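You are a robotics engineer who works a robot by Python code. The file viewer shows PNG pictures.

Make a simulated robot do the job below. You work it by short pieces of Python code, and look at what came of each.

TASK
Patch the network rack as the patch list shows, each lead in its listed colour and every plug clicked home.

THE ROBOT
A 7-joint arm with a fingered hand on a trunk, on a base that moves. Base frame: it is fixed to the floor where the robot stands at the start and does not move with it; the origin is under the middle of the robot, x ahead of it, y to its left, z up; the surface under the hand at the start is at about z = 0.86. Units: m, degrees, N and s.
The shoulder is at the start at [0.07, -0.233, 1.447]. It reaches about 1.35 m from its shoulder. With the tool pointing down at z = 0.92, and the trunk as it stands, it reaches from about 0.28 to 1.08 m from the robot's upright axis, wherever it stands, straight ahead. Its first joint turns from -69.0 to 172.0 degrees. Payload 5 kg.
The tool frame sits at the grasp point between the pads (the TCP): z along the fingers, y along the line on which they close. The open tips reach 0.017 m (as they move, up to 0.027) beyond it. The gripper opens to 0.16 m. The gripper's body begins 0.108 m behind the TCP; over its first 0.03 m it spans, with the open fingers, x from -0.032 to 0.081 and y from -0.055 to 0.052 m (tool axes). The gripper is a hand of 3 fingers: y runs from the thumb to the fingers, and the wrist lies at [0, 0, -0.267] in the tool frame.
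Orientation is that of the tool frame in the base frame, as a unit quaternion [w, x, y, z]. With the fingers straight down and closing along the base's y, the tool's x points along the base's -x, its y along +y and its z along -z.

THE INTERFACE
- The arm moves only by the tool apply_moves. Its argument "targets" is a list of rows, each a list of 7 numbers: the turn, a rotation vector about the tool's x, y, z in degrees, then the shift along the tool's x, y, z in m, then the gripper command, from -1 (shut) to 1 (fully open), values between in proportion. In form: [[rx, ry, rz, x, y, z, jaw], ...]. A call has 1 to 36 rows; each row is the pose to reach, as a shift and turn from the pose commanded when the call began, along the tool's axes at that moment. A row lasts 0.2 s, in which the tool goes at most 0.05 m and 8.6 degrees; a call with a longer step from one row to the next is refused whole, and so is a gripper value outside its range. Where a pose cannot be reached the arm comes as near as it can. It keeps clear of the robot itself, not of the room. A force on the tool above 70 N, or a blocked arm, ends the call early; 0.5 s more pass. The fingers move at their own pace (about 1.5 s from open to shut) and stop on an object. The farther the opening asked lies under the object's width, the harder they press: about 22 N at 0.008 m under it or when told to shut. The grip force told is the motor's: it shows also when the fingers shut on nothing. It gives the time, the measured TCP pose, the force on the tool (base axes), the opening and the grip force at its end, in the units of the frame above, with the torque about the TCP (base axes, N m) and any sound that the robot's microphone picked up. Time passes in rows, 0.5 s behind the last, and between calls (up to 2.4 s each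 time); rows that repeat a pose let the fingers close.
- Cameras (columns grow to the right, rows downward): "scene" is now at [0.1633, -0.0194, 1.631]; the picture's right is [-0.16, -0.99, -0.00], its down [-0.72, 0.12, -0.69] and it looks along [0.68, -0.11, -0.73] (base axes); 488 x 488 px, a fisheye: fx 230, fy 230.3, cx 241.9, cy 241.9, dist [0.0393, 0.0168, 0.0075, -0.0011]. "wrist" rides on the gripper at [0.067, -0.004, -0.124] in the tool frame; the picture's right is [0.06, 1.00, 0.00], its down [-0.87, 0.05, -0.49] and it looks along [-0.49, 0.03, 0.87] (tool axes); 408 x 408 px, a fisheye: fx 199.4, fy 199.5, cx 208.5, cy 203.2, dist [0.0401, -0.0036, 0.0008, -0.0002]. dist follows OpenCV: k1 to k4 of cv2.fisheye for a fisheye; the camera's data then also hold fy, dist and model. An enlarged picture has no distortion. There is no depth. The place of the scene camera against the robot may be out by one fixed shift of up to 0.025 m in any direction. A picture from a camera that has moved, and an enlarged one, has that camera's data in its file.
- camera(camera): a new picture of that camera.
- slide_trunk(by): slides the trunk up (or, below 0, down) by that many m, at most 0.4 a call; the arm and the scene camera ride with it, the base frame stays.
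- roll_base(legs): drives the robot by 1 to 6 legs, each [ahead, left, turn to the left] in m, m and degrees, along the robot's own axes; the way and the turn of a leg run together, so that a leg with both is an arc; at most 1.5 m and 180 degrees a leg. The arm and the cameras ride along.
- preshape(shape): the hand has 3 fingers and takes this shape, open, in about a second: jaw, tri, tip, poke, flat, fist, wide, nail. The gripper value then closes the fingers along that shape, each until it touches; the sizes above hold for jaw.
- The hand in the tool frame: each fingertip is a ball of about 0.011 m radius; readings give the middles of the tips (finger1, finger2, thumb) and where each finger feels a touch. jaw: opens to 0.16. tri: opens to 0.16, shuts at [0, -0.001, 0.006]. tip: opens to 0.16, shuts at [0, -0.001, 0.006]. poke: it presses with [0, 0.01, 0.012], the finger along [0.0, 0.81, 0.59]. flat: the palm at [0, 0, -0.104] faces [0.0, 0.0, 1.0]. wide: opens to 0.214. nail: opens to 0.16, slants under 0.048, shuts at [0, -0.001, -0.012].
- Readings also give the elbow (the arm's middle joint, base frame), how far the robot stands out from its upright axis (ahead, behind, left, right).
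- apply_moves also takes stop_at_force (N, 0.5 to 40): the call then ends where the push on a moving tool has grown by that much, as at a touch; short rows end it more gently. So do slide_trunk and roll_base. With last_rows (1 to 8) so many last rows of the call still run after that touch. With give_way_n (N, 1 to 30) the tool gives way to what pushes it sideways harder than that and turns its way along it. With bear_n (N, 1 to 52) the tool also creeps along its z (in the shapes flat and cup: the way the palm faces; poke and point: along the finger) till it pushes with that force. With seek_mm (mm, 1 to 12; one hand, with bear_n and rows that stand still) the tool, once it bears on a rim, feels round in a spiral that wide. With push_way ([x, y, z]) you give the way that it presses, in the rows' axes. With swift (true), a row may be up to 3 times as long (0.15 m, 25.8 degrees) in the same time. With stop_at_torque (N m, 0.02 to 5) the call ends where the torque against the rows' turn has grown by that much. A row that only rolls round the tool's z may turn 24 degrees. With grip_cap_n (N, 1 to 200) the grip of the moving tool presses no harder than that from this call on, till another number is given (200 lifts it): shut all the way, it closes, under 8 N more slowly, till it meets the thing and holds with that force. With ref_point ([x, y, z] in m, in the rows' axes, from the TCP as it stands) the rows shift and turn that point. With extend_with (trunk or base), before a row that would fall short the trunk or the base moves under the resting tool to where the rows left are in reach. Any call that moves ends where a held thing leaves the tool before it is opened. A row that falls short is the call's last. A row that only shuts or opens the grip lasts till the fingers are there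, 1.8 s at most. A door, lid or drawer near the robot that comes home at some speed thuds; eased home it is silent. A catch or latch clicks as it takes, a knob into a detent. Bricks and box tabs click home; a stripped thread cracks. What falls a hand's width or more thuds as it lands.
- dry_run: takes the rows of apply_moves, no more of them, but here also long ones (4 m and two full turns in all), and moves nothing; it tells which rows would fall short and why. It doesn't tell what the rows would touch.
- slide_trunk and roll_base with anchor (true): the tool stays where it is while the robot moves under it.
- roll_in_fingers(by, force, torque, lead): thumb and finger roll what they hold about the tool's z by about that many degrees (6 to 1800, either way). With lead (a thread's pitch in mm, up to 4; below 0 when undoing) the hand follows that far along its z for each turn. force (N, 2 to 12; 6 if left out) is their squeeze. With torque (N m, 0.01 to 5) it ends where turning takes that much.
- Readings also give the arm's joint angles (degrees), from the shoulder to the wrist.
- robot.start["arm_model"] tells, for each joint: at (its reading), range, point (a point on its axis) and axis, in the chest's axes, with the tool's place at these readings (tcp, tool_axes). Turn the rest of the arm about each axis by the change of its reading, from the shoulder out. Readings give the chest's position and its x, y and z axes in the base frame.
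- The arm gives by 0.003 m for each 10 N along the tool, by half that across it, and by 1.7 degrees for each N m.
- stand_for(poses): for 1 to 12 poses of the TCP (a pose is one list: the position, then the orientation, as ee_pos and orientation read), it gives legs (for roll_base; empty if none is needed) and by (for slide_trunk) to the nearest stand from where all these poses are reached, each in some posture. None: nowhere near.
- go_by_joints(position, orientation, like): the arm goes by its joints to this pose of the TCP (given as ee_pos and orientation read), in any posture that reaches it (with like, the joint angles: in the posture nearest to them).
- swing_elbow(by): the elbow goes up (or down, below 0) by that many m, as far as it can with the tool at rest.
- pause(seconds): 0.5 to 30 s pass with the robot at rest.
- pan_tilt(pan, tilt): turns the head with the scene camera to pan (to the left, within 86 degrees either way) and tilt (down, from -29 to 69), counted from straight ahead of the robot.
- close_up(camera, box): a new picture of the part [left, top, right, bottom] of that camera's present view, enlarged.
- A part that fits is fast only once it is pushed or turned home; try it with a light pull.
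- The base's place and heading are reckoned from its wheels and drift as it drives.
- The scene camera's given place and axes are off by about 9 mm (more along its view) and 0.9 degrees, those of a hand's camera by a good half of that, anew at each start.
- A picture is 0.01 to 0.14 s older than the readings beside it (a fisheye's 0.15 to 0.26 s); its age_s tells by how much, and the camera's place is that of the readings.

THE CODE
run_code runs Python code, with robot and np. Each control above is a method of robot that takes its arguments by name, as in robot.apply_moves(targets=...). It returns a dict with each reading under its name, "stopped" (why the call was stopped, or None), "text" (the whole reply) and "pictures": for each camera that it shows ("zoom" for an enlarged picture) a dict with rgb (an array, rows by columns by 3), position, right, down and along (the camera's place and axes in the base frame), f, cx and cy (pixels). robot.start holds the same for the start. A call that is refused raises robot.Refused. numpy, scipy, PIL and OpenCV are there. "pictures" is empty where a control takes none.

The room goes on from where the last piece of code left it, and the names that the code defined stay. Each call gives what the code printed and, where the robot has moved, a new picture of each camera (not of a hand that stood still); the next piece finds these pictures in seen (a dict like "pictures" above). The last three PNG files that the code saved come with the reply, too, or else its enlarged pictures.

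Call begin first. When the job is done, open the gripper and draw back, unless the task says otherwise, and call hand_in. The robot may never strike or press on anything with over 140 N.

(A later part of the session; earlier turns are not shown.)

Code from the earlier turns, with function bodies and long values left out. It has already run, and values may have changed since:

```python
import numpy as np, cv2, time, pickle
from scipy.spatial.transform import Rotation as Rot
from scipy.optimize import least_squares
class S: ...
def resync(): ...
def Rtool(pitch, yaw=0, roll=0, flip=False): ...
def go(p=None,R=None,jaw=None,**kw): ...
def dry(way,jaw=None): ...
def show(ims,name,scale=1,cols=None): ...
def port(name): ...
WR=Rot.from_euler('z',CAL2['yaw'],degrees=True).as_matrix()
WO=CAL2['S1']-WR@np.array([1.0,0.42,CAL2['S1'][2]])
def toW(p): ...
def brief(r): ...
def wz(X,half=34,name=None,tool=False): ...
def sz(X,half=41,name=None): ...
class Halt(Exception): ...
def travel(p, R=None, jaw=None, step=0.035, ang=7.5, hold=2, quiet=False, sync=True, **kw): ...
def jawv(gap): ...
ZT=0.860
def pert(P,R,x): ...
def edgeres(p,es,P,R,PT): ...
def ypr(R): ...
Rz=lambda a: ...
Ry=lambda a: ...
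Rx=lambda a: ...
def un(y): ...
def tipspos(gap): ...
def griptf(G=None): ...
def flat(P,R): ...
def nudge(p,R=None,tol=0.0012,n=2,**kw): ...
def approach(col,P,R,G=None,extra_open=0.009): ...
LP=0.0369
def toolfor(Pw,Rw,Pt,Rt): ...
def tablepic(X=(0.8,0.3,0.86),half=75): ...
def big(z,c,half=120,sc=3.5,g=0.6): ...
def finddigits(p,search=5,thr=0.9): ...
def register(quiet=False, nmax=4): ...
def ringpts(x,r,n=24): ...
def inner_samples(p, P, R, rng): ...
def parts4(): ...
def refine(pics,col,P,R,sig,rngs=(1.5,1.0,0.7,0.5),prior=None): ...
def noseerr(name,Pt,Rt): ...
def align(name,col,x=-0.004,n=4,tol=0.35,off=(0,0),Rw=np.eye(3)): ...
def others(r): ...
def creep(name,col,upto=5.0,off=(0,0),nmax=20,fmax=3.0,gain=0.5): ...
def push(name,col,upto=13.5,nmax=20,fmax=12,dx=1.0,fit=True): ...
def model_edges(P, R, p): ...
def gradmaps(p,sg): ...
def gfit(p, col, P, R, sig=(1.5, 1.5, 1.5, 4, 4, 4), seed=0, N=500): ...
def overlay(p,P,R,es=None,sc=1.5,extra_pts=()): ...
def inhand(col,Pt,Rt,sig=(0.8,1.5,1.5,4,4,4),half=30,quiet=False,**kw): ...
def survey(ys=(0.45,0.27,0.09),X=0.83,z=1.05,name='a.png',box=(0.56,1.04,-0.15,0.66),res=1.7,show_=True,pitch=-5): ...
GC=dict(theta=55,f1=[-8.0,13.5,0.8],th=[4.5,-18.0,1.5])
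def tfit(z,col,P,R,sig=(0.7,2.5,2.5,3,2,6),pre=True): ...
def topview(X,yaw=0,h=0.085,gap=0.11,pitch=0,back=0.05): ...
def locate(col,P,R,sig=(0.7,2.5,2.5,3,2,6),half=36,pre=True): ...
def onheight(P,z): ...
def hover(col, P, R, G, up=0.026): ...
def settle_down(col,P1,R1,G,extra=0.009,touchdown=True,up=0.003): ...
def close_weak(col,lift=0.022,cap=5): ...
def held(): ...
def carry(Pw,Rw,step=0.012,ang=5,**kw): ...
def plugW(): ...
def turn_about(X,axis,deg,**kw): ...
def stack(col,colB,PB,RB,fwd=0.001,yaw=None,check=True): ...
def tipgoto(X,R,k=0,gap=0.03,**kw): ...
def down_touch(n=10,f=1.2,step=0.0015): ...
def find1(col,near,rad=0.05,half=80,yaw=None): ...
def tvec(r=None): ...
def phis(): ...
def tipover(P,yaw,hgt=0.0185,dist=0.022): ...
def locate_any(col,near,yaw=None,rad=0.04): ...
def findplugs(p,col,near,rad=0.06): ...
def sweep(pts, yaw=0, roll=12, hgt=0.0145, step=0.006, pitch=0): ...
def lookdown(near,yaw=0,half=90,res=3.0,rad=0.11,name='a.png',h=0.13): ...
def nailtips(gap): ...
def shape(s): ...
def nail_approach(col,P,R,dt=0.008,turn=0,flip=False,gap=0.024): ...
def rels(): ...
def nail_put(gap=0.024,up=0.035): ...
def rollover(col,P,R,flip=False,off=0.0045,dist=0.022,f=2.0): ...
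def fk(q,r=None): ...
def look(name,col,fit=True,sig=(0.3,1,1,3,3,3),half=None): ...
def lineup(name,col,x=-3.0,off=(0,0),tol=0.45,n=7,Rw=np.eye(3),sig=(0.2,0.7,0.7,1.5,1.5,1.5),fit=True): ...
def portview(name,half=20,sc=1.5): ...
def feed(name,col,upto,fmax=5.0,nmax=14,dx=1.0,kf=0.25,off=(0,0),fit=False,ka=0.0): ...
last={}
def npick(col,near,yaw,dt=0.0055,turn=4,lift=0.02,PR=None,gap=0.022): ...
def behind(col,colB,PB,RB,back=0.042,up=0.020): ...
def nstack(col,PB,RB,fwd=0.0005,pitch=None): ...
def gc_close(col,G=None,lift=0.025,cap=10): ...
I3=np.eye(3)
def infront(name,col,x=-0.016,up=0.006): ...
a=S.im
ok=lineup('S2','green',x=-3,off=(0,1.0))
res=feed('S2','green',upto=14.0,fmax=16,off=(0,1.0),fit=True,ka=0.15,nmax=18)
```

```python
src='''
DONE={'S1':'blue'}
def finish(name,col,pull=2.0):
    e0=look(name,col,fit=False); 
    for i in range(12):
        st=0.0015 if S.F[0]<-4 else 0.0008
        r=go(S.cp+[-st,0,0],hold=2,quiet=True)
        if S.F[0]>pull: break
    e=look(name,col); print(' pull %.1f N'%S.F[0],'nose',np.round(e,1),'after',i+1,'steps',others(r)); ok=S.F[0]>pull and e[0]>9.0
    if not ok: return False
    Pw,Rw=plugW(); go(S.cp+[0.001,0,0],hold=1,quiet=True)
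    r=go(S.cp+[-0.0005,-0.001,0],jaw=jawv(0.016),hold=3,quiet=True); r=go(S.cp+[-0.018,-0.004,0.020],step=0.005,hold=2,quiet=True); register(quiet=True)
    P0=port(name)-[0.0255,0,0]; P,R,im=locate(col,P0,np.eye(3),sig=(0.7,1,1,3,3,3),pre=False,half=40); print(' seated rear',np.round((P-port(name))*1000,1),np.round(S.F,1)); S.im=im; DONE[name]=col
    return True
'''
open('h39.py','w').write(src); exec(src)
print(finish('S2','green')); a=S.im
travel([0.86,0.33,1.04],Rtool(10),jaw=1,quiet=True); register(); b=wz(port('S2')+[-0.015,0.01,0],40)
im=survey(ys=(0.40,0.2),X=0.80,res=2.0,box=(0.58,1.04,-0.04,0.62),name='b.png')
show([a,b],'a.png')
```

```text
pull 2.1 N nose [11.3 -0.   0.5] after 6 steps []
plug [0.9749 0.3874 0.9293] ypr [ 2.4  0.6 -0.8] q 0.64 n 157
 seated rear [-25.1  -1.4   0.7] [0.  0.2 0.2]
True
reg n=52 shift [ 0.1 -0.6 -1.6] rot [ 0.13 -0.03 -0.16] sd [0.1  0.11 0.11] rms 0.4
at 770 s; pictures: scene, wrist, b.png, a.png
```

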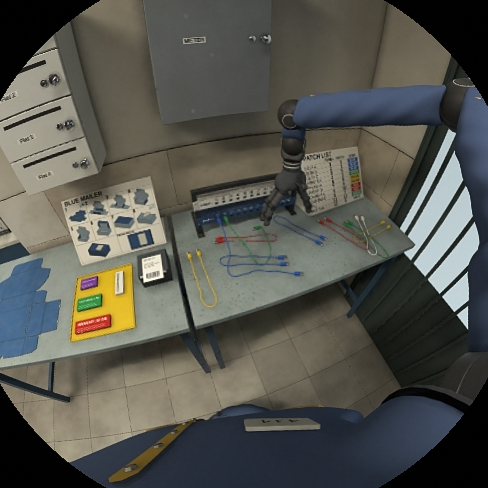

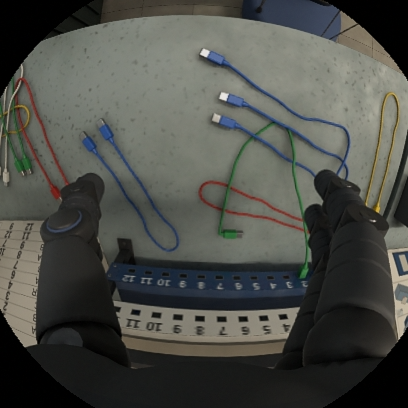

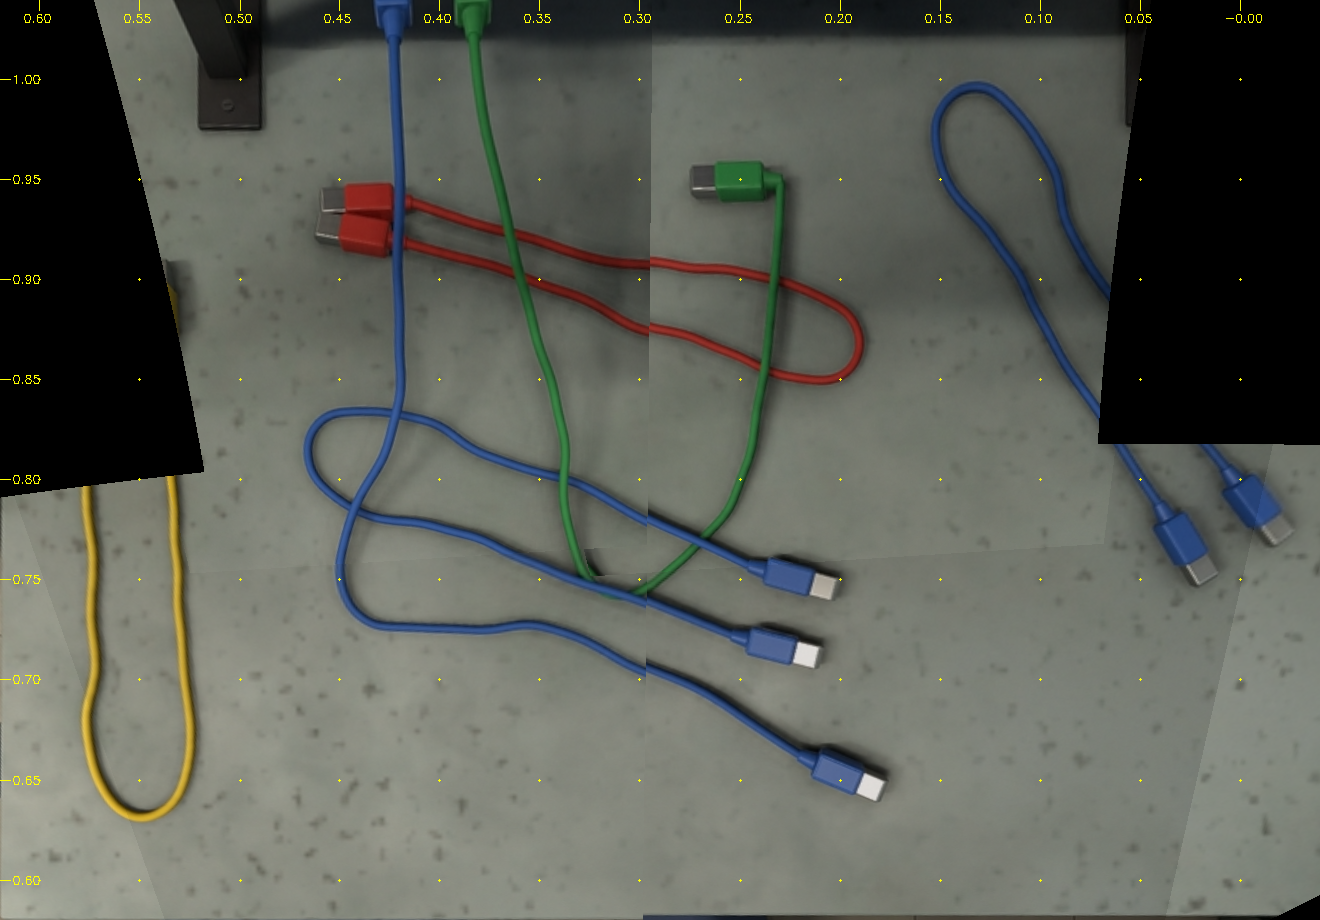

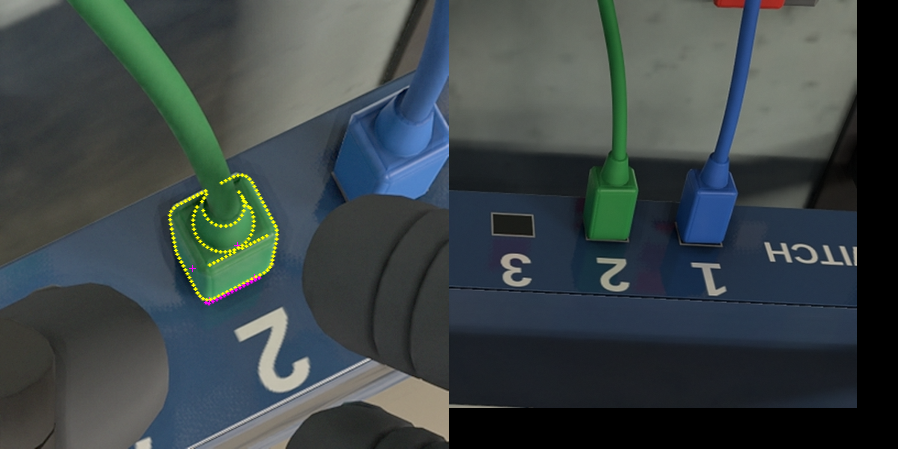

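```python
src='''
def place(col,xy,yaw,up=0.04,via=()):
    Pw,Rw=plugW(); carry(np.array([Pw[0],Pw[1],ZT+0.006+up]),Rw,step=0.015,hold=0)
    for v in via: carry(np.array(v[:3]),Rz(v[3] if len(v)>3 else yaw),step=0.025,ang=7,hold=0)
    carry(np.array([xy[0],xy[1],ZT+0.006+up]),Rz(yaw),step=0.02,ang=7,hold=0); carry(np.array([xy[0],xy[1],ZT+0.018]),Rz(yaw),step=0.012)
    if not held(): raise Halt('plug lost')
    S.Pt,S.Rt,im,z=inhand(col,S.Pt,S.Rt,sig=(0.5,1.5,1.5,4,4,4),half=40,quiet=True); carry(np.array([xy[0],xy[1],ZT+0.012]),Rz(yaw),step=0.012)
    Pw,Rw=plugW(); nail_put(gap=0.022,up=0.03); go(hold=1,quiet=True)
    P,R,im=locate(col,np.array([Pw[0],Pw[1],ZT+0.0062]),Rz(yaw),sig=(0.7,2,2,4,2,4)); return onheight(P,ZT+0.0062),R,im
def over(ys=(0.40,0.2),X=0.80,box=(0.58,1.04,-0.04,0.62),res=1.8,name='b.png'):
    if S.p[2]<ZT+0.08: travel([S.p[0],S.p[1],ZT+0.09],quiet=True,hold=0)
    shape('tip'); return survey(ys=ys,X=X,res=res,box=box,name=name)
'''
open('h40.py','w').write(src); exec(src)
ims=npick('blue',(0.652,0.20),-115)
PB,RB,im=place('blue',(0.745,0.115),-20)
go(S.cp+[0,0,0.03],quiet=True); shape('tip')
sweep([(0.745,0.262),(0.795,0.252)],yaw=0)
over(); show(ims+[im],'a.png',0.7)
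```

```text
plug [0.6619 0.215  0.8659] ypr [-112.3    1.1    0.8] q 0.75
plug [0.6603 0.2146 0.8677] ypr [-112.5    3.5   -0.1] q 0.58 n 208
 mend [ 1.7 -1.4  0. ] q 0.62
 down True p=[0.6586 0.209  0.8587] F=[ 0.  -0.4  2.3] M=[-0.    0.01 -0.06] gap=0.0214 g=0.1 elbY=-0.09 stop=None ['touch: [[0.0163, 0.0212, -0.0017], [-0.0155, 0.0188, -0.0007], -]'] [11.1 11.  11.9]
plug W [0.661  0.2141 0.8669] ypr [-112.8    2.9   -0.9] q 0.63 n 197 
 tips in plug [[-11.2, 19.5, 4.0], [19.4, 21.4, 5.5], [7.1, -23.1, 5.0]]
 shut p=[0.6587 0.2088 0.8582] F=[ 0.2 -0.   1.8] M=[-0.01 -0.03  0.  ] gap=0.0075 g=10.1 elbY=-0.09 stop=None [[-2.1, -5.8, 5.8], [1.1, -5.8, 3.8], [-2.8, 7.4, 0.8]]
 lifted p=[0.658  0.2072 0.878 ] F=[-0.5  0.2 -0.1] M=[0.01 0.04 0.01] gap=0.0073 g=10.1 elbY=-0.10 stop=None [[-2.4, -8.8, 3.9], [1.3, -9.5, 0.1], [-1.6, 8.4, 1.7]]
plug W [0.6604 0.212  0.8868] ypr [-115.9    3.3    0.3] q 0.49 n 123 
 tips in plug [[-12.0, 11.3, 3.3], [18.3, 16.0, 4.4], [6.8, -15.2, 5.1]]
plug [0.73   0.113  0.8656] ypr [-21.9   0.4  -2.1] q 0.10 n 157
 sweep: tip [0.7462 0.2619 0.8736] True []
 end p=[0.7931 0.3408 0.8984] F=[-1.1  0.2  2.6] M=[-0.18  0.06 -0.09] gap=0.1599 g=0.0 elbY=-0.01 stop=None []
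at 820 s; pictures: scene, wrist, b.png, a.png
```

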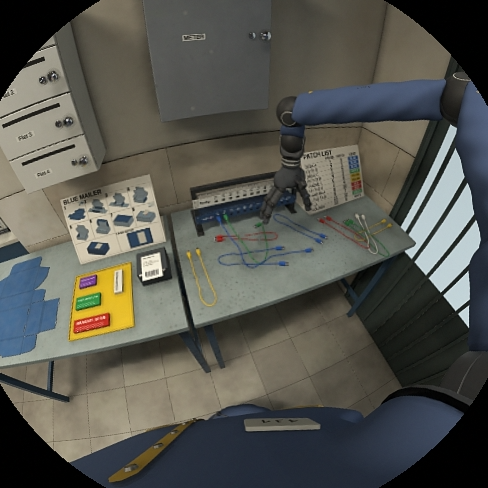

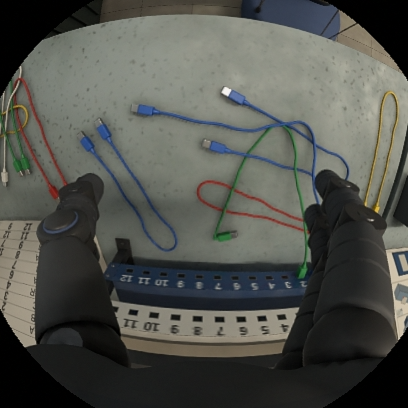

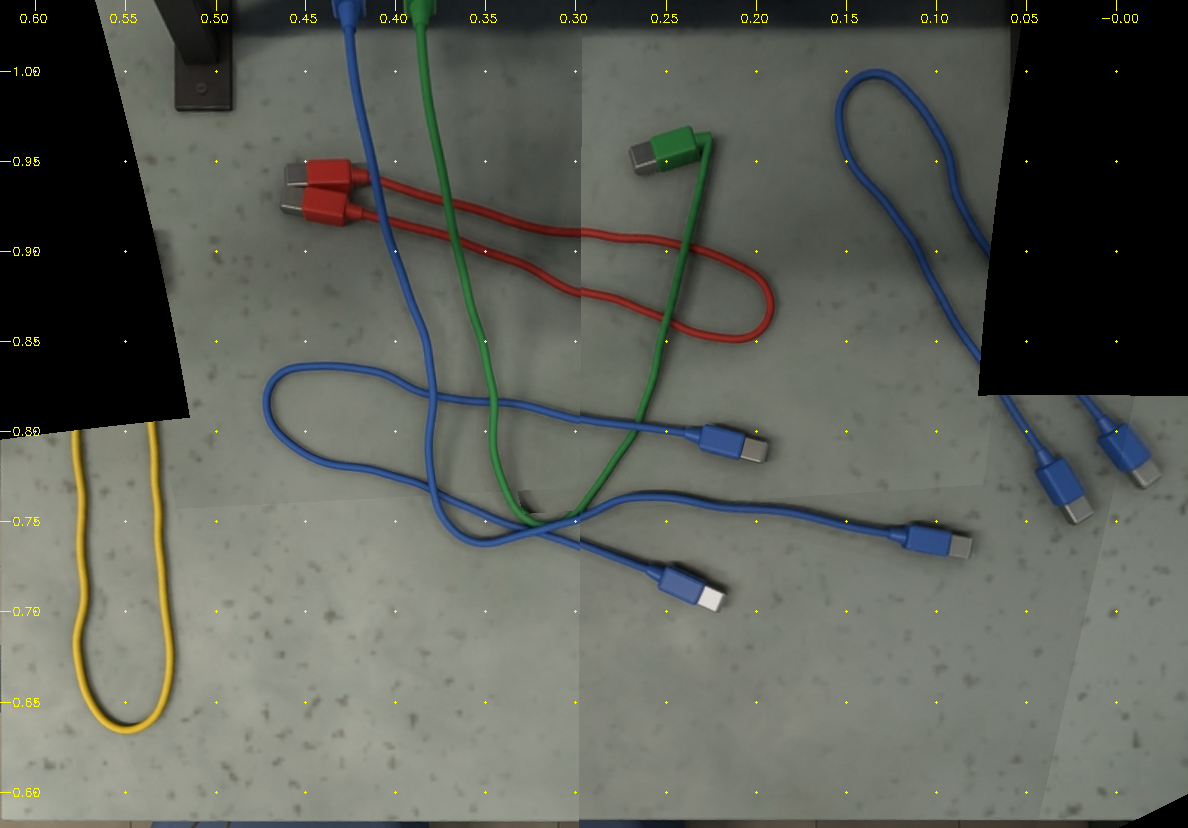

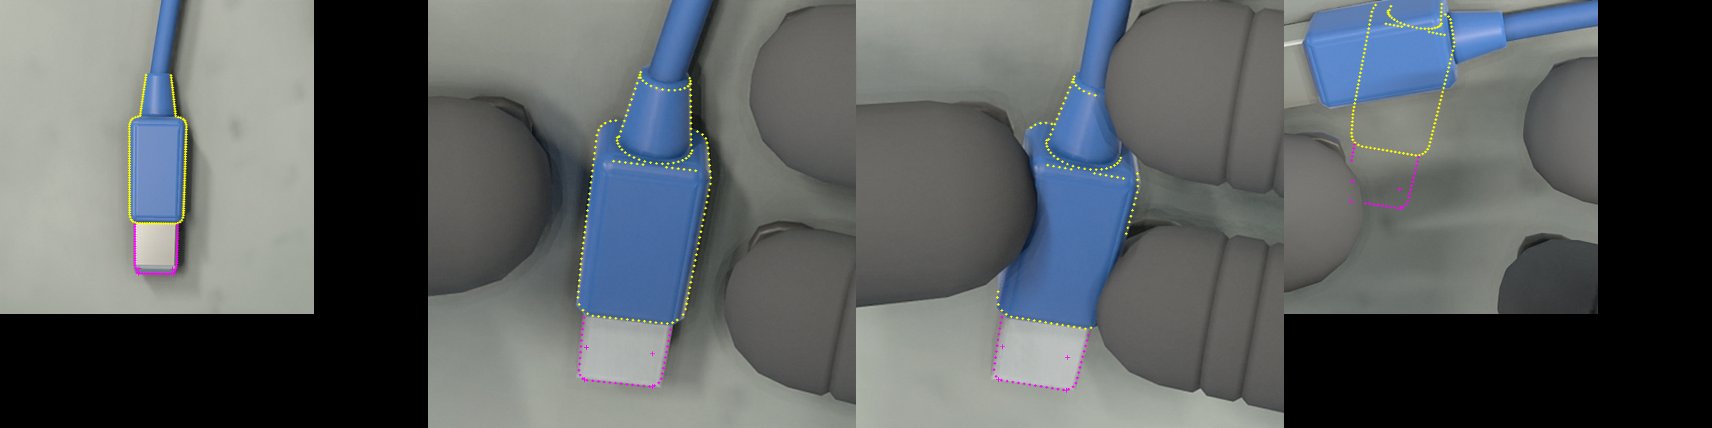

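```python
print([(round(j['at'],1),j['range']) for j in robot.start['arm_model']['joints']] if 'joints' in robot.start['arm_model'] else robot.start['arm_model'])
gp,gR,gap=griptf(GC)
resync()
for yaw in (-110,-98,-80,-60,-40):
    Rl=Rz(yaw); P=np.array([0.74,0.115,ZT+0.018])
    t=dry([(P+Rl@gp+[0,0,0.06],Rl@gR),(P+Rl@gp,Rl@gR)]); print(yaw,t[:400])
import inspect
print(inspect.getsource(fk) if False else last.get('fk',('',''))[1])
```

```text
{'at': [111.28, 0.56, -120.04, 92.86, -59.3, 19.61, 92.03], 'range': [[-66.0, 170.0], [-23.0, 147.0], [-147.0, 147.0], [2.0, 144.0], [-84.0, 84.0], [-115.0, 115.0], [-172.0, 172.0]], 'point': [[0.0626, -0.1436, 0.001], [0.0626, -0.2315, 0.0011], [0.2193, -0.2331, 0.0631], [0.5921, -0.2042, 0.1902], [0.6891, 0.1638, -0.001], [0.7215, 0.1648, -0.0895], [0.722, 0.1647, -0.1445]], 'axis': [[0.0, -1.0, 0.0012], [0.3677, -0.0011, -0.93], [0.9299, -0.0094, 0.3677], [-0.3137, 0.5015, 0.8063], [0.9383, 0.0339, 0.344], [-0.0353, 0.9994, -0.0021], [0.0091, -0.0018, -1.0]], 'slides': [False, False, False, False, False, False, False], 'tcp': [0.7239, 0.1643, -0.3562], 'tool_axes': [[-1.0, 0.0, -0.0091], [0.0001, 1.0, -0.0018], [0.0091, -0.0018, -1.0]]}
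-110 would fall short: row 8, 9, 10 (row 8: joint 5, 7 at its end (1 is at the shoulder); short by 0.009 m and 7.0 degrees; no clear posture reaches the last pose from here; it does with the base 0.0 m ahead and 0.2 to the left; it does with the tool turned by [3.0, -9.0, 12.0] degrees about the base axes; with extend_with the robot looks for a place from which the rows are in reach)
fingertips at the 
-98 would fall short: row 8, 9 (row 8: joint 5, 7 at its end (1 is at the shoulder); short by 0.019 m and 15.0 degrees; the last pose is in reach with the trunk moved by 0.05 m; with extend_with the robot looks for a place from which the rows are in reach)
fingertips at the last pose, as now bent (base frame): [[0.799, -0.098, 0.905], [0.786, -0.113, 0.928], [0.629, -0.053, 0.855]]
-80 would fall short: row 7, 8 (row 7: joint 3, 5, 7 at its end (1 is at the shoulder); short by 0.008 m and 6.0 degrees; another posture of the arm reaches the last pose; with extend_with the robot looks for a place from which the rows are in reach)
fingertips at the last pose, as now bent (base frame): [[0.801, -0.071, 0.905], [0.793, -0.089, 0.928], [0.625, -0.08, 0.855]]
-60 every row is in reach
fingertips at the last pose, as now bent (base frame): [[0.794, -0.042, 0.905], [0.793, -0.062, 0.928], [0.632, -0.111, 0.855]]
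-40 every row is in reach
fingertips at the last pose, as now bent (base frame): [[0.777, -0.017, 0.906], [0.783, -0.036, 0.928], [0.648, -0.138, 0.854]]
at 820 s; pictures: scene, wrist
```

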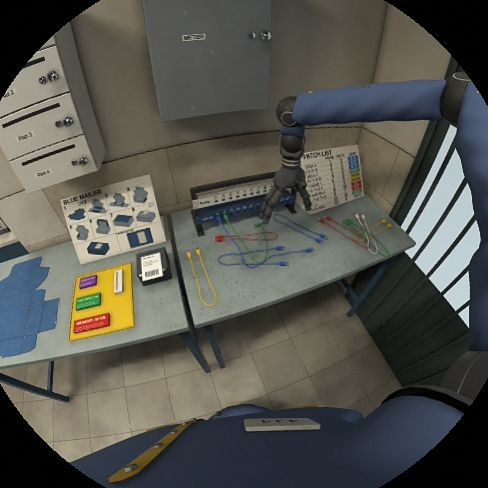

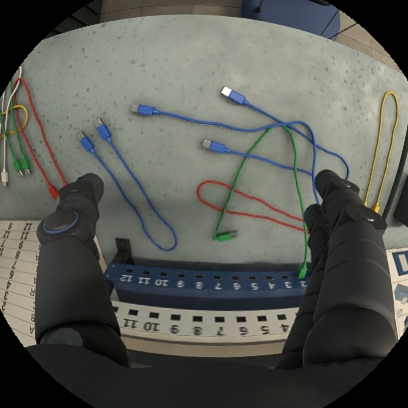

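```python
sweep([(0.712,0.088),(0.735,0.088),(0.750,0.092)],yaw=0,step=0.004)
topview((0.75,0.10),-60); PB,RB,im0=locate_any('blue',(0.748,0.103),-60)
show([im0,wz((0.75,0.10,ZT),100)],'a.png')
```

```text
sweep: tip [0.7125 0.0867 0.8697] True ['touch: [-, -, [-0.0001, -0.0996, 0.0146]]']
 end p=[0.7497 0.1826 0.8943] F=[ 0.1 -0.2  1. ] M=[-0.15 -0.01 -0.04] gap=0.1599 g=0.1 elbY=-0.09 stop=None ['touch: [-, -, [0.0003, -0.0981, 0.0136]]']
plug [0.7677 0.1243 0.8656] ypr [-89.4   0.4   2.6] q 0.66
at 835 s; pictures: scene, wrist, a.png
```

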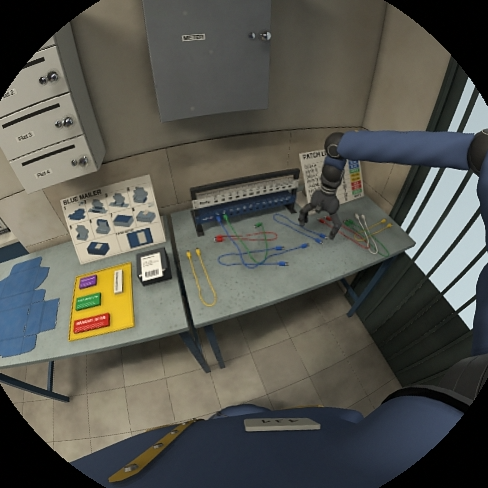

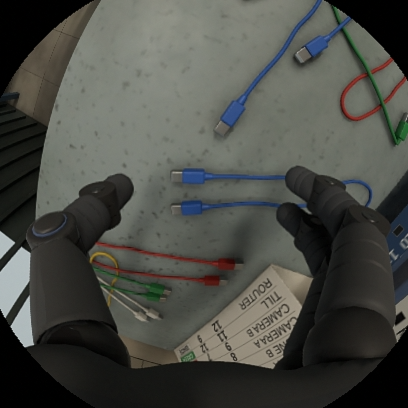

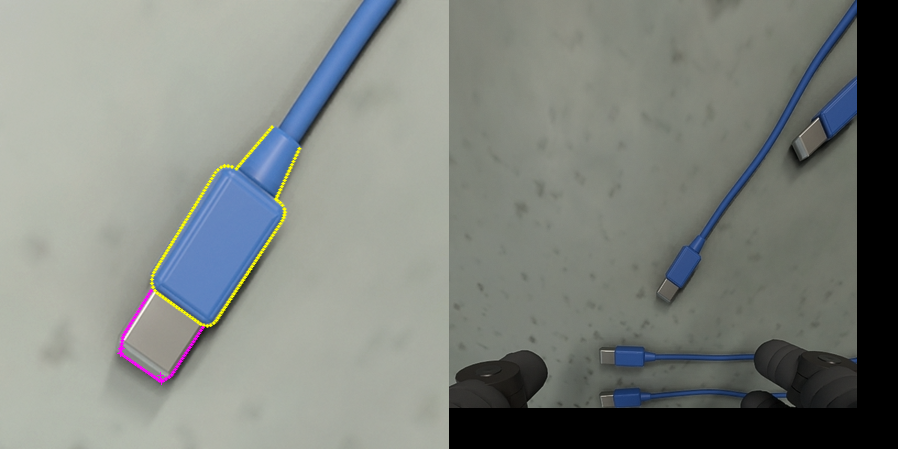

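```python
import inspect
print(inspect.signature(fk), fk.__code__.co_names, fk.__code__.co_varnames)
print([k for k in S.r.keys()])
print(S.r['joint angles'] if 'joint angles' in S.r else None)
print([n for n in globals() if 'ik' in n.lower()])
print(WO, ypr(WR))
```

```text
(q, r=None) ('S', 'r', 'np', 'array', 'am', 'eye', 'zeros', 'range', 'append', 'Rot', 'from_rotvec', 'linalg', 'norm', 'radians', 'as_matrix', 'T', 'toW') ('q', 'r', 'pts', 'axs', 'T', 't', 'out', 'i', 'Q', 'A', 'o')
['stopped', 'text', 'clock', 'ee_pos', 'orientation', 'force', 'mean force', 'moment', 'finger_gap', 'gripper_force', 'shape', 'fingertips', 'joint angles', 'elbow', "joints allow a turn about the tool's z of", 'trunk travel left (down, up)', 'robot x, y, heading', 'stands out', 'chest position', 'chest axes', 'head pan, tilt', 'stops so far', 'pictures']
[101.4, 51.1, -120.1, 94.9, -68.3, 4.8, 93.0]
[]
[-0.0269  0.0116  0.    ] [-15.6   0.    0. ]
at 835 s; pictures: none, as the robot has not moved
```

```python
src='''
AM=robot.start['arm_model']; QLO=np.array(AM['range'])[:,0]; QHI=np.array(AM['range'])[:,1]
def fk2(q,dz=0):
    r=S.r; A=np.array(r['chest axes']).T; o=np.array(r['chest position'])+[0,0,dz]; T=np.eye(3); t=np.zeros(3); pts=[]
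    for i in range(7):
        p=np.array(AM['point'][i]); a=np.array(AM['axis'][i]); pts.append(toW(o+A@(T@p+t)))
        Q=Rot.from_rotvec(a/np.linalg.norm(a)*np.radians(q[i]-AM['at'][i])).as_matrix(); t=T@(p-Q@p)+t; T=T@Q
    return toW(o+A@(T@np.array(AM['tcp'])+t)),WR.T@A@T@np.array(AM['tool_axes']).T,np.array(pts)
def iks(p,R,n=24,dz=0,seed=0):
    rng=np.random.default_rng(seed); out=[]
    for k in range(n):
        q0=QLO+(QHI-QLO)*rng.uniform(0.1,0.9,7)
        def f(q):
            a,b,_=fk2(q,dz); return np.r_[(a-p)*1000,np.degrees(Rot.from_matrix(R.T@b).as_rotvec())*3,(q-q0)*1e-3]
        o=least_squares(f,q0,bounds=(QLO+1,QHI-1),max_nfev=60)
        if np.linalg.norm(o.fun[:6])<1: out.append((o.x,fk2(o.x,dz)[2][3]))
    out.sort(key=lambda o:o[1][1]); return out
'''
open('h41.py','w').write(src); exec(src)
print(fk2(S.r['joint angles'])[0],S.p,fk2(S.r['joint angles'])[2][[1,3]],S.elbow)
for nm,P,yaw in [('ped',(0.768,0.124,ZT+0.018),-89),('S12',port('S12')-[0.026,0,0],0),('P12',port('P12')-[0.026,0,0],0)]:
    Rl=Rz(yaw); print(nm)
    for q,e in iks(np.array(P)+Rl@gp,Rl@gR,n=30)[::2]: print('  ',np.round(q).astype(int),np.round(e,2))
```

```text
[0.7711 0.0575 0.952 ] [0.7755 0.0579 0.9451] [[ 0.1095  0.3714  1.4092]
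 [ 0.4046 -0.1048  1.464 ]] [ 0.4065 -0.0974  1.4656]
ped
   [  54   46  -92  109   34 -112   25] [ 0.38 -0.06  1.16]
   [  59   45  -99  109   42 -113   21] [ 0.4  -0.06  1.18]
   [  34   43  -58  110   -8 -110   46] [ 0.3  -0.02  1.06]
   [  27   38  -44  109  -30 -111   56] [0.28 0.02 1.01]
   [  23   34  -37  109  -41 -113   62] [0.27 0.05 0.98]
   [  22   31  -32  108  -49 -114   65] [0.27 0.07 0.96]
   [  13  -17   -1  105   80  -29 -103] [0.29 0.5  0.89]
   [  13  -22    5  106   73  -26 -105] [0.3  0.55 0.91]
S12
   [ 71  60 -94  89 -14  -2  15] [ 0.32 -0.14  1.3 ]
   [ 63  60 -82  89 -19  -3  11] [ 0.3  -0.14  1.27]
   [ 57  59 -73  88 -23  -4   8] [ 0.29 -0.13  1.24]
   [  98   52 -140   89    8   -2   33] [ 0.39 -0.11  1.43]
   [ 41  55 -47  88 -34  -8  -1] [ 0.28 -0.11  1.16]
   [ 36  51 -37  87 -39 -11  -6] [ 0.27 -0.09  1.13]
   [ 29  41 -16  86 -51 -18 -16] [ 0.28 -0.03  1.05]
   [ 27  37 -10  85 -55 -21 -19] [ 0.29 -0.    1.03]
   [102   4 146  84  64 -30  79] [0.64 0.21 1.5 ]
   [ 32   7  34  80 -81 -53 -43] [0.41 0.23 0.95]
   [ 55 -15  82  80 -83 -92 -82] [0.58 0.4  1.09]
   [ 52 -20  62  87  43 -92 171] [0.57 0.45 1.09]
   [  51  -21   66   89   18  -92 -168] [0.56 0.47 1.09]
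P12
   [ 68  63 -80  93 -26  -4  15] [ 0.29 -0.15  1.3 ]
   [ 63  62 -74  93 -28  -5  13] [ 0.29 -0.15  1.29]
   [ 54  60 -58  92 -34  -7   8] [ 0.28 -0.14  1.24]
   [ 50  59 -52  92 -37  -8   6] [ 0.28 -0.13  1.22]
   [ 49  58 -51  92 -38  -9   6] [ 0.28 -0.13  1.21]
   [ 40  53 -35  91 -46 -13   0] [ 0.28 -0.1   1.16]
   [-65 134  20  94  15  -2  44] [ 0.41 -0.08  1.55]
   [ 35  47 -21  90 -54 -17  -5] [ 0.29 -0.06  1.1 ]
   [ 32  40 -11  89 -61 -23 -10] [ 0.3  -0.02  1.06]
   [ 33  17  20  85 -83 -45 -25] [0.39 0.14 0.98]
   [ 96 -10 118  85  83 -45  91] [0.67 0.34 1.45]
   [  48  -14   45   90   59 -100  171] [0.55 0.41 1.06]
   [  50  -19   55   93   28  -98 -167] [0.56 0.45 1.08]
at 835 s; pictures: none, as the robot has not moved
```

```python
travel([0.78,0.25,1.0],Rtool(0),quiet=True)
sweep([(0.771,0.317),(0.725,0.312)],yaw=0,step=0.005)
over()
```

```text
sweep: tip [0.771  0.3136 0.8706] True ['touch: [-, -, [-0.0005, -0.0948, 0.0152]]']
 end p=[0.7274 0.4013 0.8965] F=[5.3 1.4 4.7] M=[-0.27 -0.22  0.49] gap=0.1584 g=0.1 elbY=-0.00 stop=None []
at 853 s; pictures: scene, wrist, b.png
```

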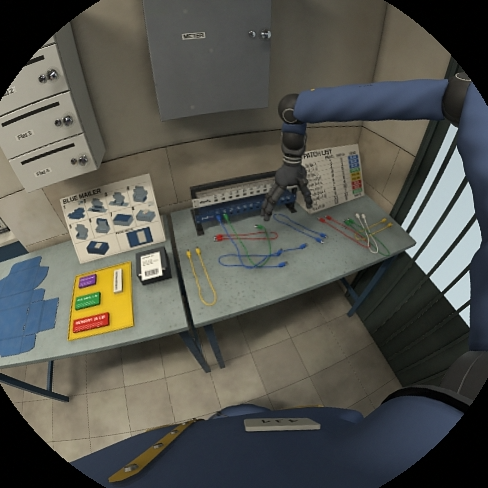

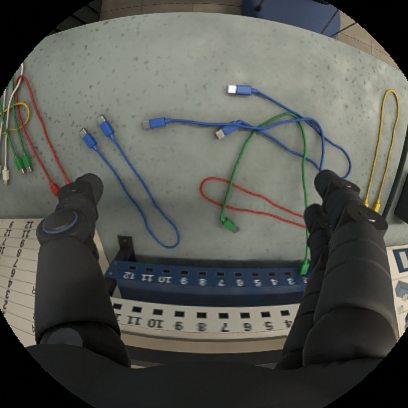

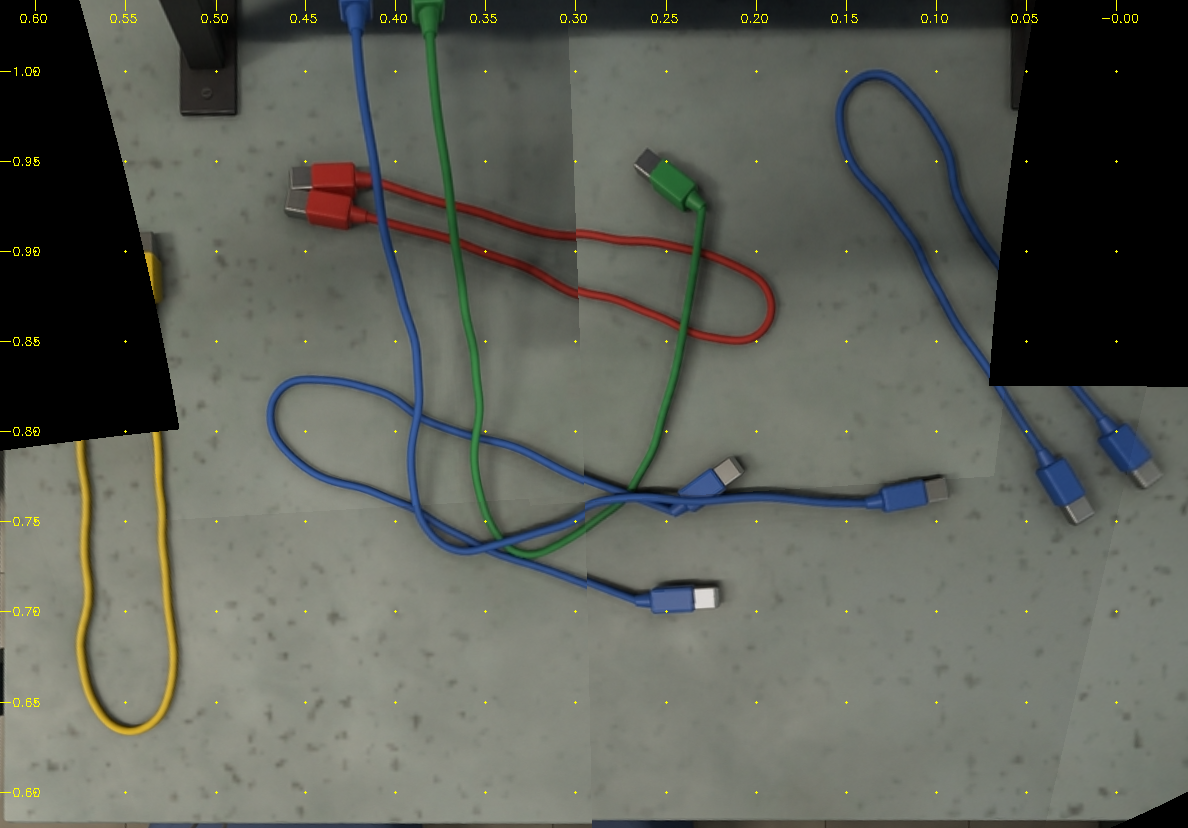

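```python
ims=npick('blue',(0.765,0.118),-85)
Pw,Rw=plugW()
PB,RB,im=place('blue',(0.625,0.30),-110,up=0.05,via=[(0.74,0.16,ZT+0.12,-90),(0.64,0.27,ZT+0.10,-110)])
over(); show(ims+[im],'a.png',0.7)
```

```text
plug [0.7617 0.1334 0.8657] ypr [-78.9   0.6   0.2] q 0.71
plug [0.7622 0.1322 0.867 ] ypr [-79.    1.8  -0.8] q 0.58 n 201
 mend [-0.6  1.1  0. ] q 0.60
 down True p=[0.7622 0.1263 0.8592] F=[-0.4  0.1  2.9] M=[-0.03  0.04 -0.02] gap=0.0219 g=0.1 elbY=-0.08 stop=None ['touch: [-, [-0.0178, 0.0196, -0.0007], [0.0005, -0.0221, -0.0013]]'] [10.9 11.7 12.8]
plug W [0.7606 0.1308 0.8671] ypr [-79.1   0.   -0.9] q 0.58 n 200 
 tips in plug [[-11.3, 19.6, 4.1], [18.0, 22.7, 4.9], [5.5, -22.6, 5.4]]
 shut p=[0.7627 0.1264 0.8589] F=[0.2 0.4 3.2] M=[ 0.04 -0.03 -0.01] gap=0.0079 g=9.8 elbY=-0.08 stop=None [[-1.2, -5.7, 4.5], [1.5, -7.5, 1.2], [-2.5, 9.9, 2.1]]
 lifted p=[0.7638 0.1283 0.8787] F=[ 0.7 -0.  -0.1] M=[ 0.01 -0.01  0.03] gap=0.0073 g=9.5 elbY=-0.08 stop=None [[-2.2, -7.6, 2.5], [1.3, -10.0, -0.4], [-2.2, 10.6, 2.1]]
plug W [0.763  0.1332 0.8871] ypr [-81.1   1.1  -1.9] q 0.54 n 126 
 tips in plug [[-11.3, 9.8, 3.4], [18.9, 15.8, 3.9], [6.7, -17.3, 5.7]]
plug [0.6285 0.299  0.8666] ypr [-119.    -1.4   -1.5] q 0.58 n 210
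at 889 s; pictures: scene, wrist, b.png, a.png
```

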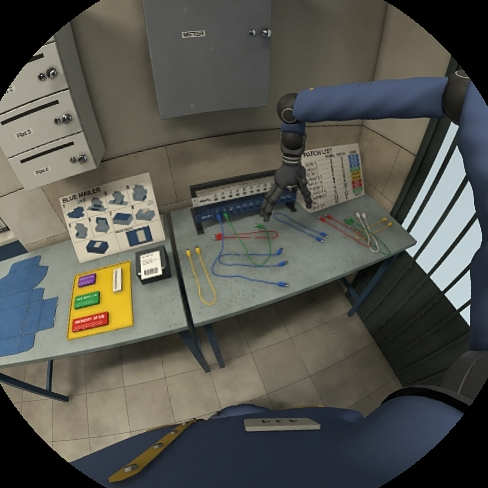

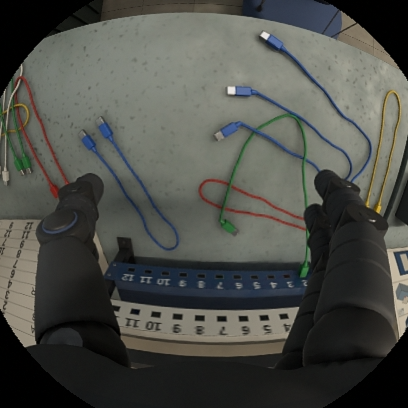

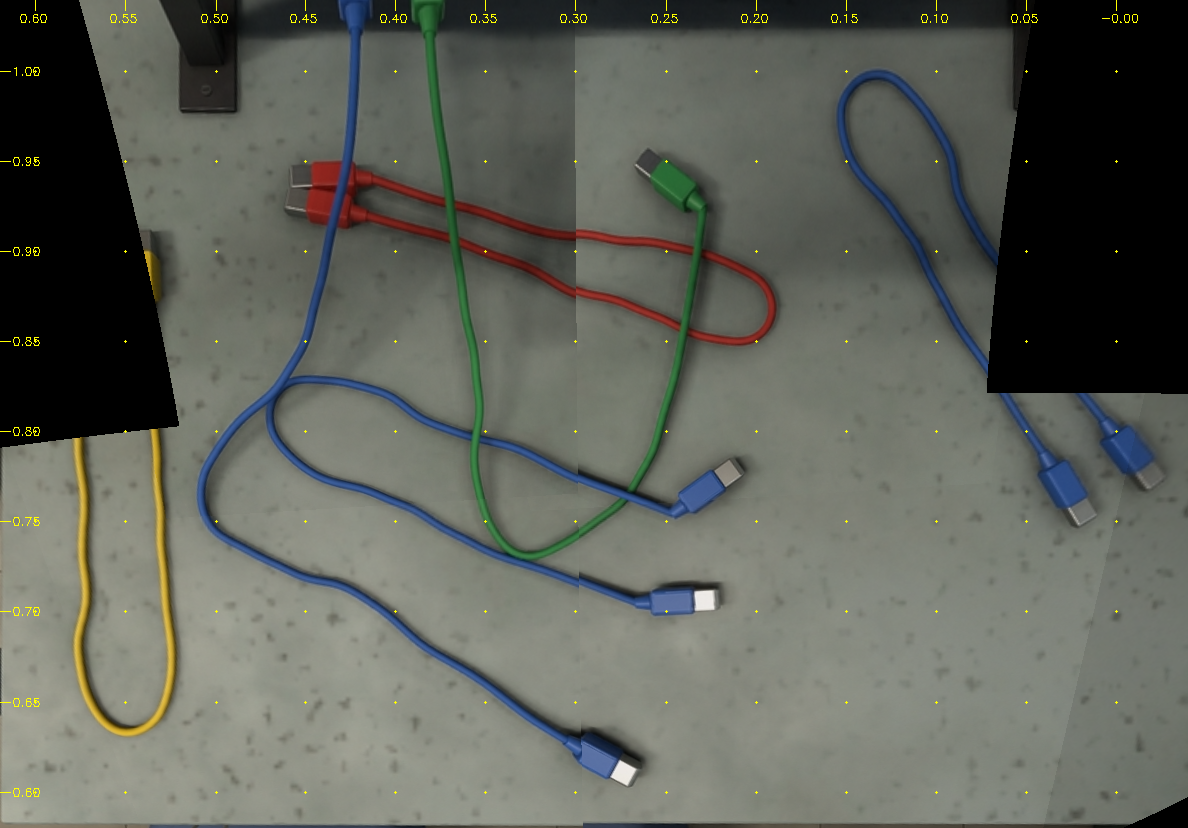

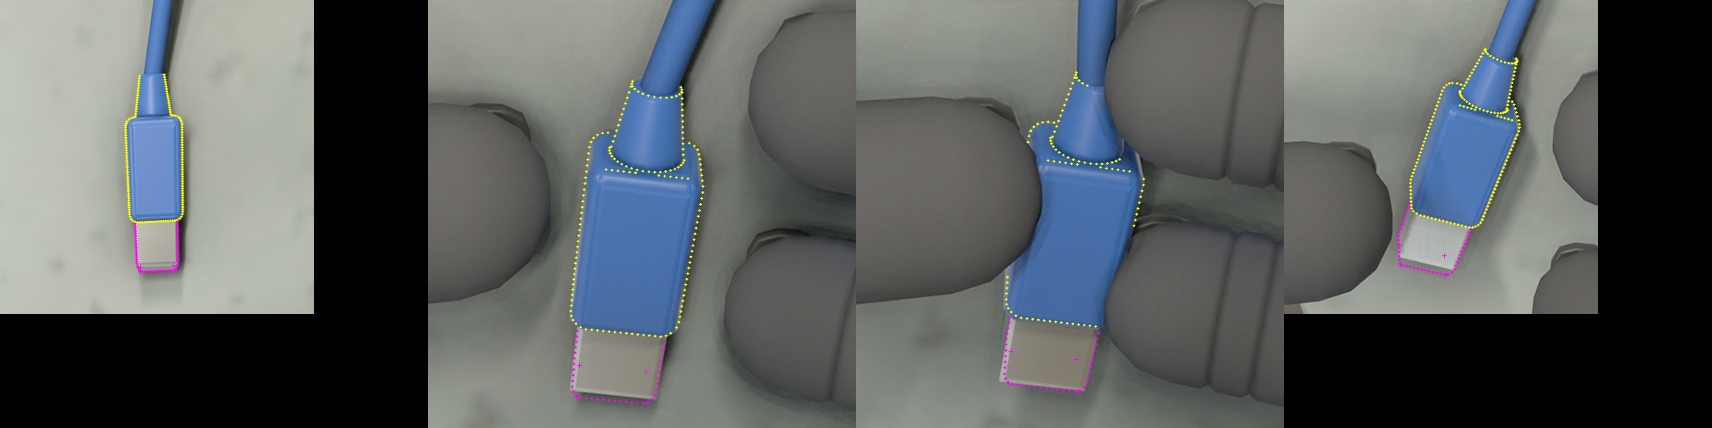

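```python
ims=npick('blue',(0.768,0.228),-55,dt=0.008)
print(held())
if held():
    PB,RB,im=place('blue',(0.865,0.145),-45,up=0.03,via=[(0.77,0.17,ZT+0.03,-70),(0.80,0.13,ZT+0.03,-60)]); ims.append(im)
over(); show(ims,'a.png',0.7)
```

```text
plug [0.7592 0.2416 0.8651] ypr [-54.4   0.8   0.1] q 0.65
plug [0.7592 0.2408 0.8668] ypr [-54.5   2.8  -0.1] q 0.54 n 206
 mend [ 2.8 -0.4  0. ] q 0.48
 down True p=[0.7655 0.2339 0.8621] F=[-0.6 -0.1  2.7] M=[0.07 0.02 0.  ] gap=0.0224 g=0.1 elbY=-0.03 stop=None [] [14.2 14.1 14.7]
plug W [0.7648 0.2387 0.8685] ypr [-60.6  -3.5  -1.6] q 0.37 n 188 
 tips in plug [[-14.0, 16.2, 7.0], [15.9, 20.8, 5.2], [8.8, -24.8, 5.0]]
 shut p=[0.7655 0.234  0.862 ] F=[0.3 0.4 1.8] M=[ 0.    0.   -0.04] gap=0.0062 g=9.8 elbY=-0.04 stop=None [[-6.7, -7.3, 9.4], [-0.4, -9.1, -1.0], [1.2, 10.9, 1.9]]
 lifted p=[0.764  0.2329 0.8807] F=[-0.1  0.  -0.3] M=[-0.01 -0.01 -0.02] gap=0.0003 g=4.9 elbY=-0.04 stop=None [None, [2.5, -7.8, 1.0], [-4.4, 8.1, 5.7]]
plug W [0.7651 0.2364 0.888 ] ypr [-62.2  -5.1   7. ] q 0.56 n 65 
 tips in plug [[-12.4, -3.7, 7.4], [14.7, 14.1, 1.5], [6.4, -16.5, 7.1]]
False
at 908 s; pictures: scene, wrist, b.png, a.png
```

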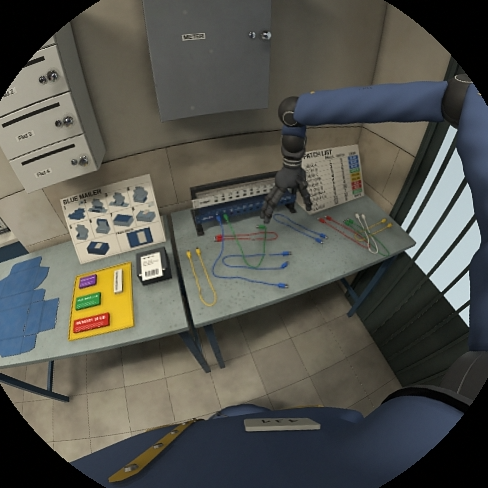

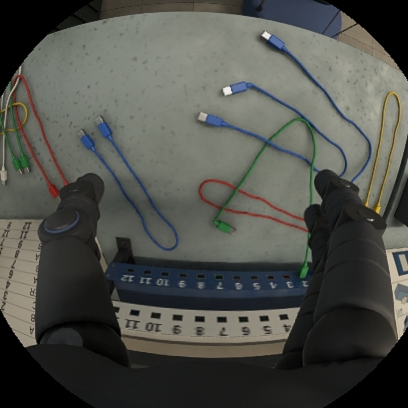

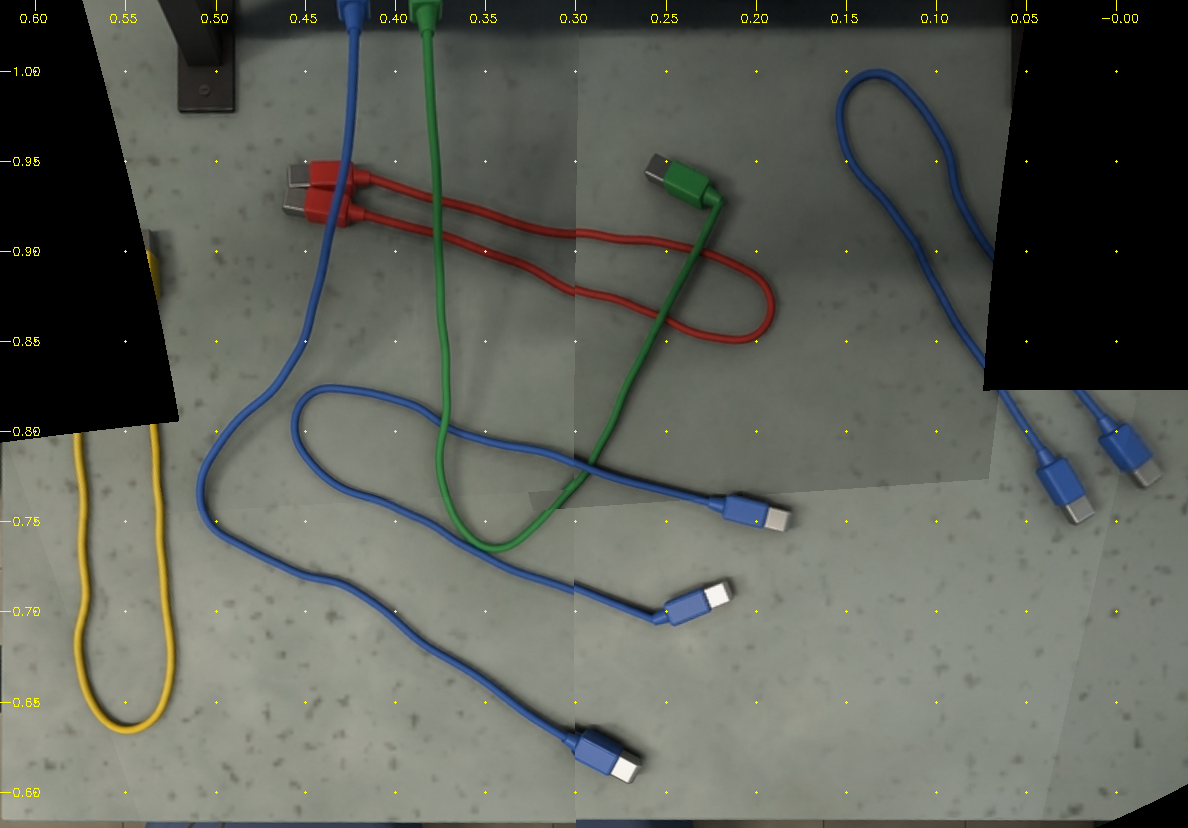

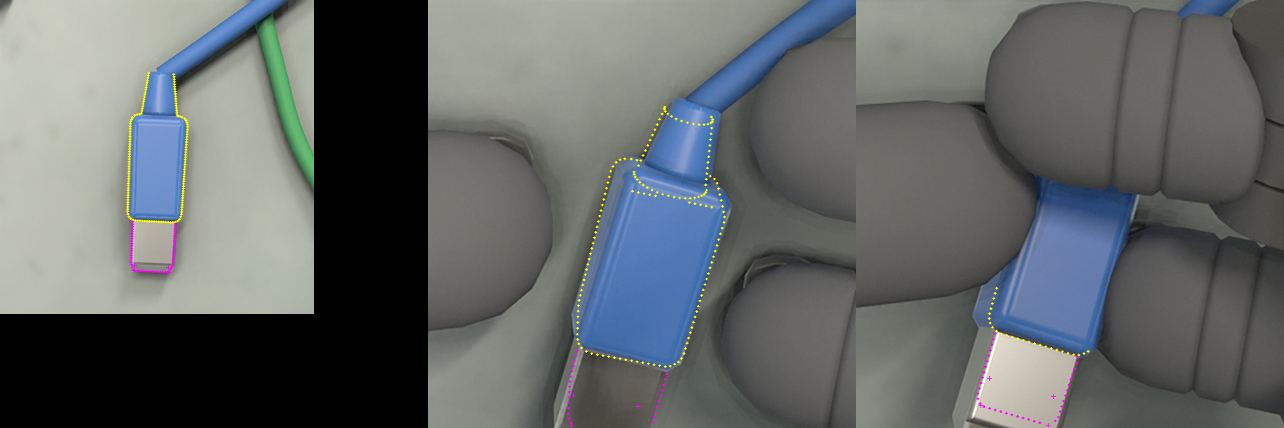

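```python
src='''
def held():
    t=rels(); return t[2] is not None and (t[0] is not None or t[1] is not None) and S.r['gripper_force']>2
def over(ys=(0.40,0.2),X=0.80,box=(0.58,1.04,-0.04,0.62),res=1.8,name='b.png'):
    if S.jaw<-0.95 and S.r['gripper_force']>2 and any(t is not None for t in rels()): raise Halt('still holding')
    if S.p[2]<ZT+0.08: travel([S.p[0],S.p[1],ZT+0.09],quiet=True,hold=0)
    shape('tip'); return survey(ys=ys,X=X,res=res,box=box,name=name)
'''
open('h42.py','w').write(src); exec(src)
ims=npick('blue',(0.755,0.207),-102,dt=0.007)
print(held())
if held() and rels()[0] is not None:
    PB,RB,im=place('blue',(0.865,0.135),-48,up=0.02,via=[(0.74,0.14,ZT+0.025,-90),(0.79,0.12,ZT+0.025,-60)]); ims.append(im)
    over()
show(ims,'a.png',0.7)
```

```text
plug [0.7587 0.2181 0.8659] ypr [-103.9    0.7    0.1] q 0.76
plug [0.7583 0.2193 0.8679] ypr [-103.6    3.8    0.6] q 0.59 n 205
 mend [ 0.7 -0.3  0. ] q 0.63
 down True p=[0.7565 0.2106 0.8609] F=[ 0.4 -0.7  2.6] M=[ 0.04  0.05 -0.01] gap=0.0221 g=0.0 elbY=-0.05 stop=None ['touch: [-, -, [0.0039, -0.0373, -0.0058]]'] [12.4 13.  13.5]
plug W [0.7577 0.2192 0.8667] ypr [-103.9    3.6   -0.9] q 0.65 n 200 
 tips in plug [[-8.9, 20.6, 5.4], [21.7, 23.8, 8.0], [9.2, -22.0, 7.1]]
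 shut p=[0.7564 0.2108 0.8606] F=[ 0.3 -0.1  1.2] M=[ 0.03 -0.06  0.01] gap=0.0069 g=9.9 elbY=-0.05 stop=None [[-2.1, -5.5, 4.2], [0.7, -8.6, 1.5], [-1.1, 9.7, 3.1]]
 lifted p=[0.7565 0.2094 0.8821] F=[-0.  -0.   0.4] M=[-0.04  0.01 -0.01] gap=0.0066 g=10.0 elbY=-0.06 stop=None [[-2.6, -6.6, 6.4], [0.9, -8.5, -0.1], [-1.7, 8.3, 3.9]]
plug W [0.7589 0.217  0.888 ] ypr [-107.5    1.9    0.1] q 0.51 n 109 
 tips in plug [[-8.7, 10.5, 6.2], [21.2, 15.8, 6.1], [10.0, -15.1, 7.6]]
True
plug [0.8657 0.1383 0.8663] ypr [-65.2  -0.5  -0.2] q 0.57 n 201
at 944 s; pictures: scene, wrist, b.png, a.png
```

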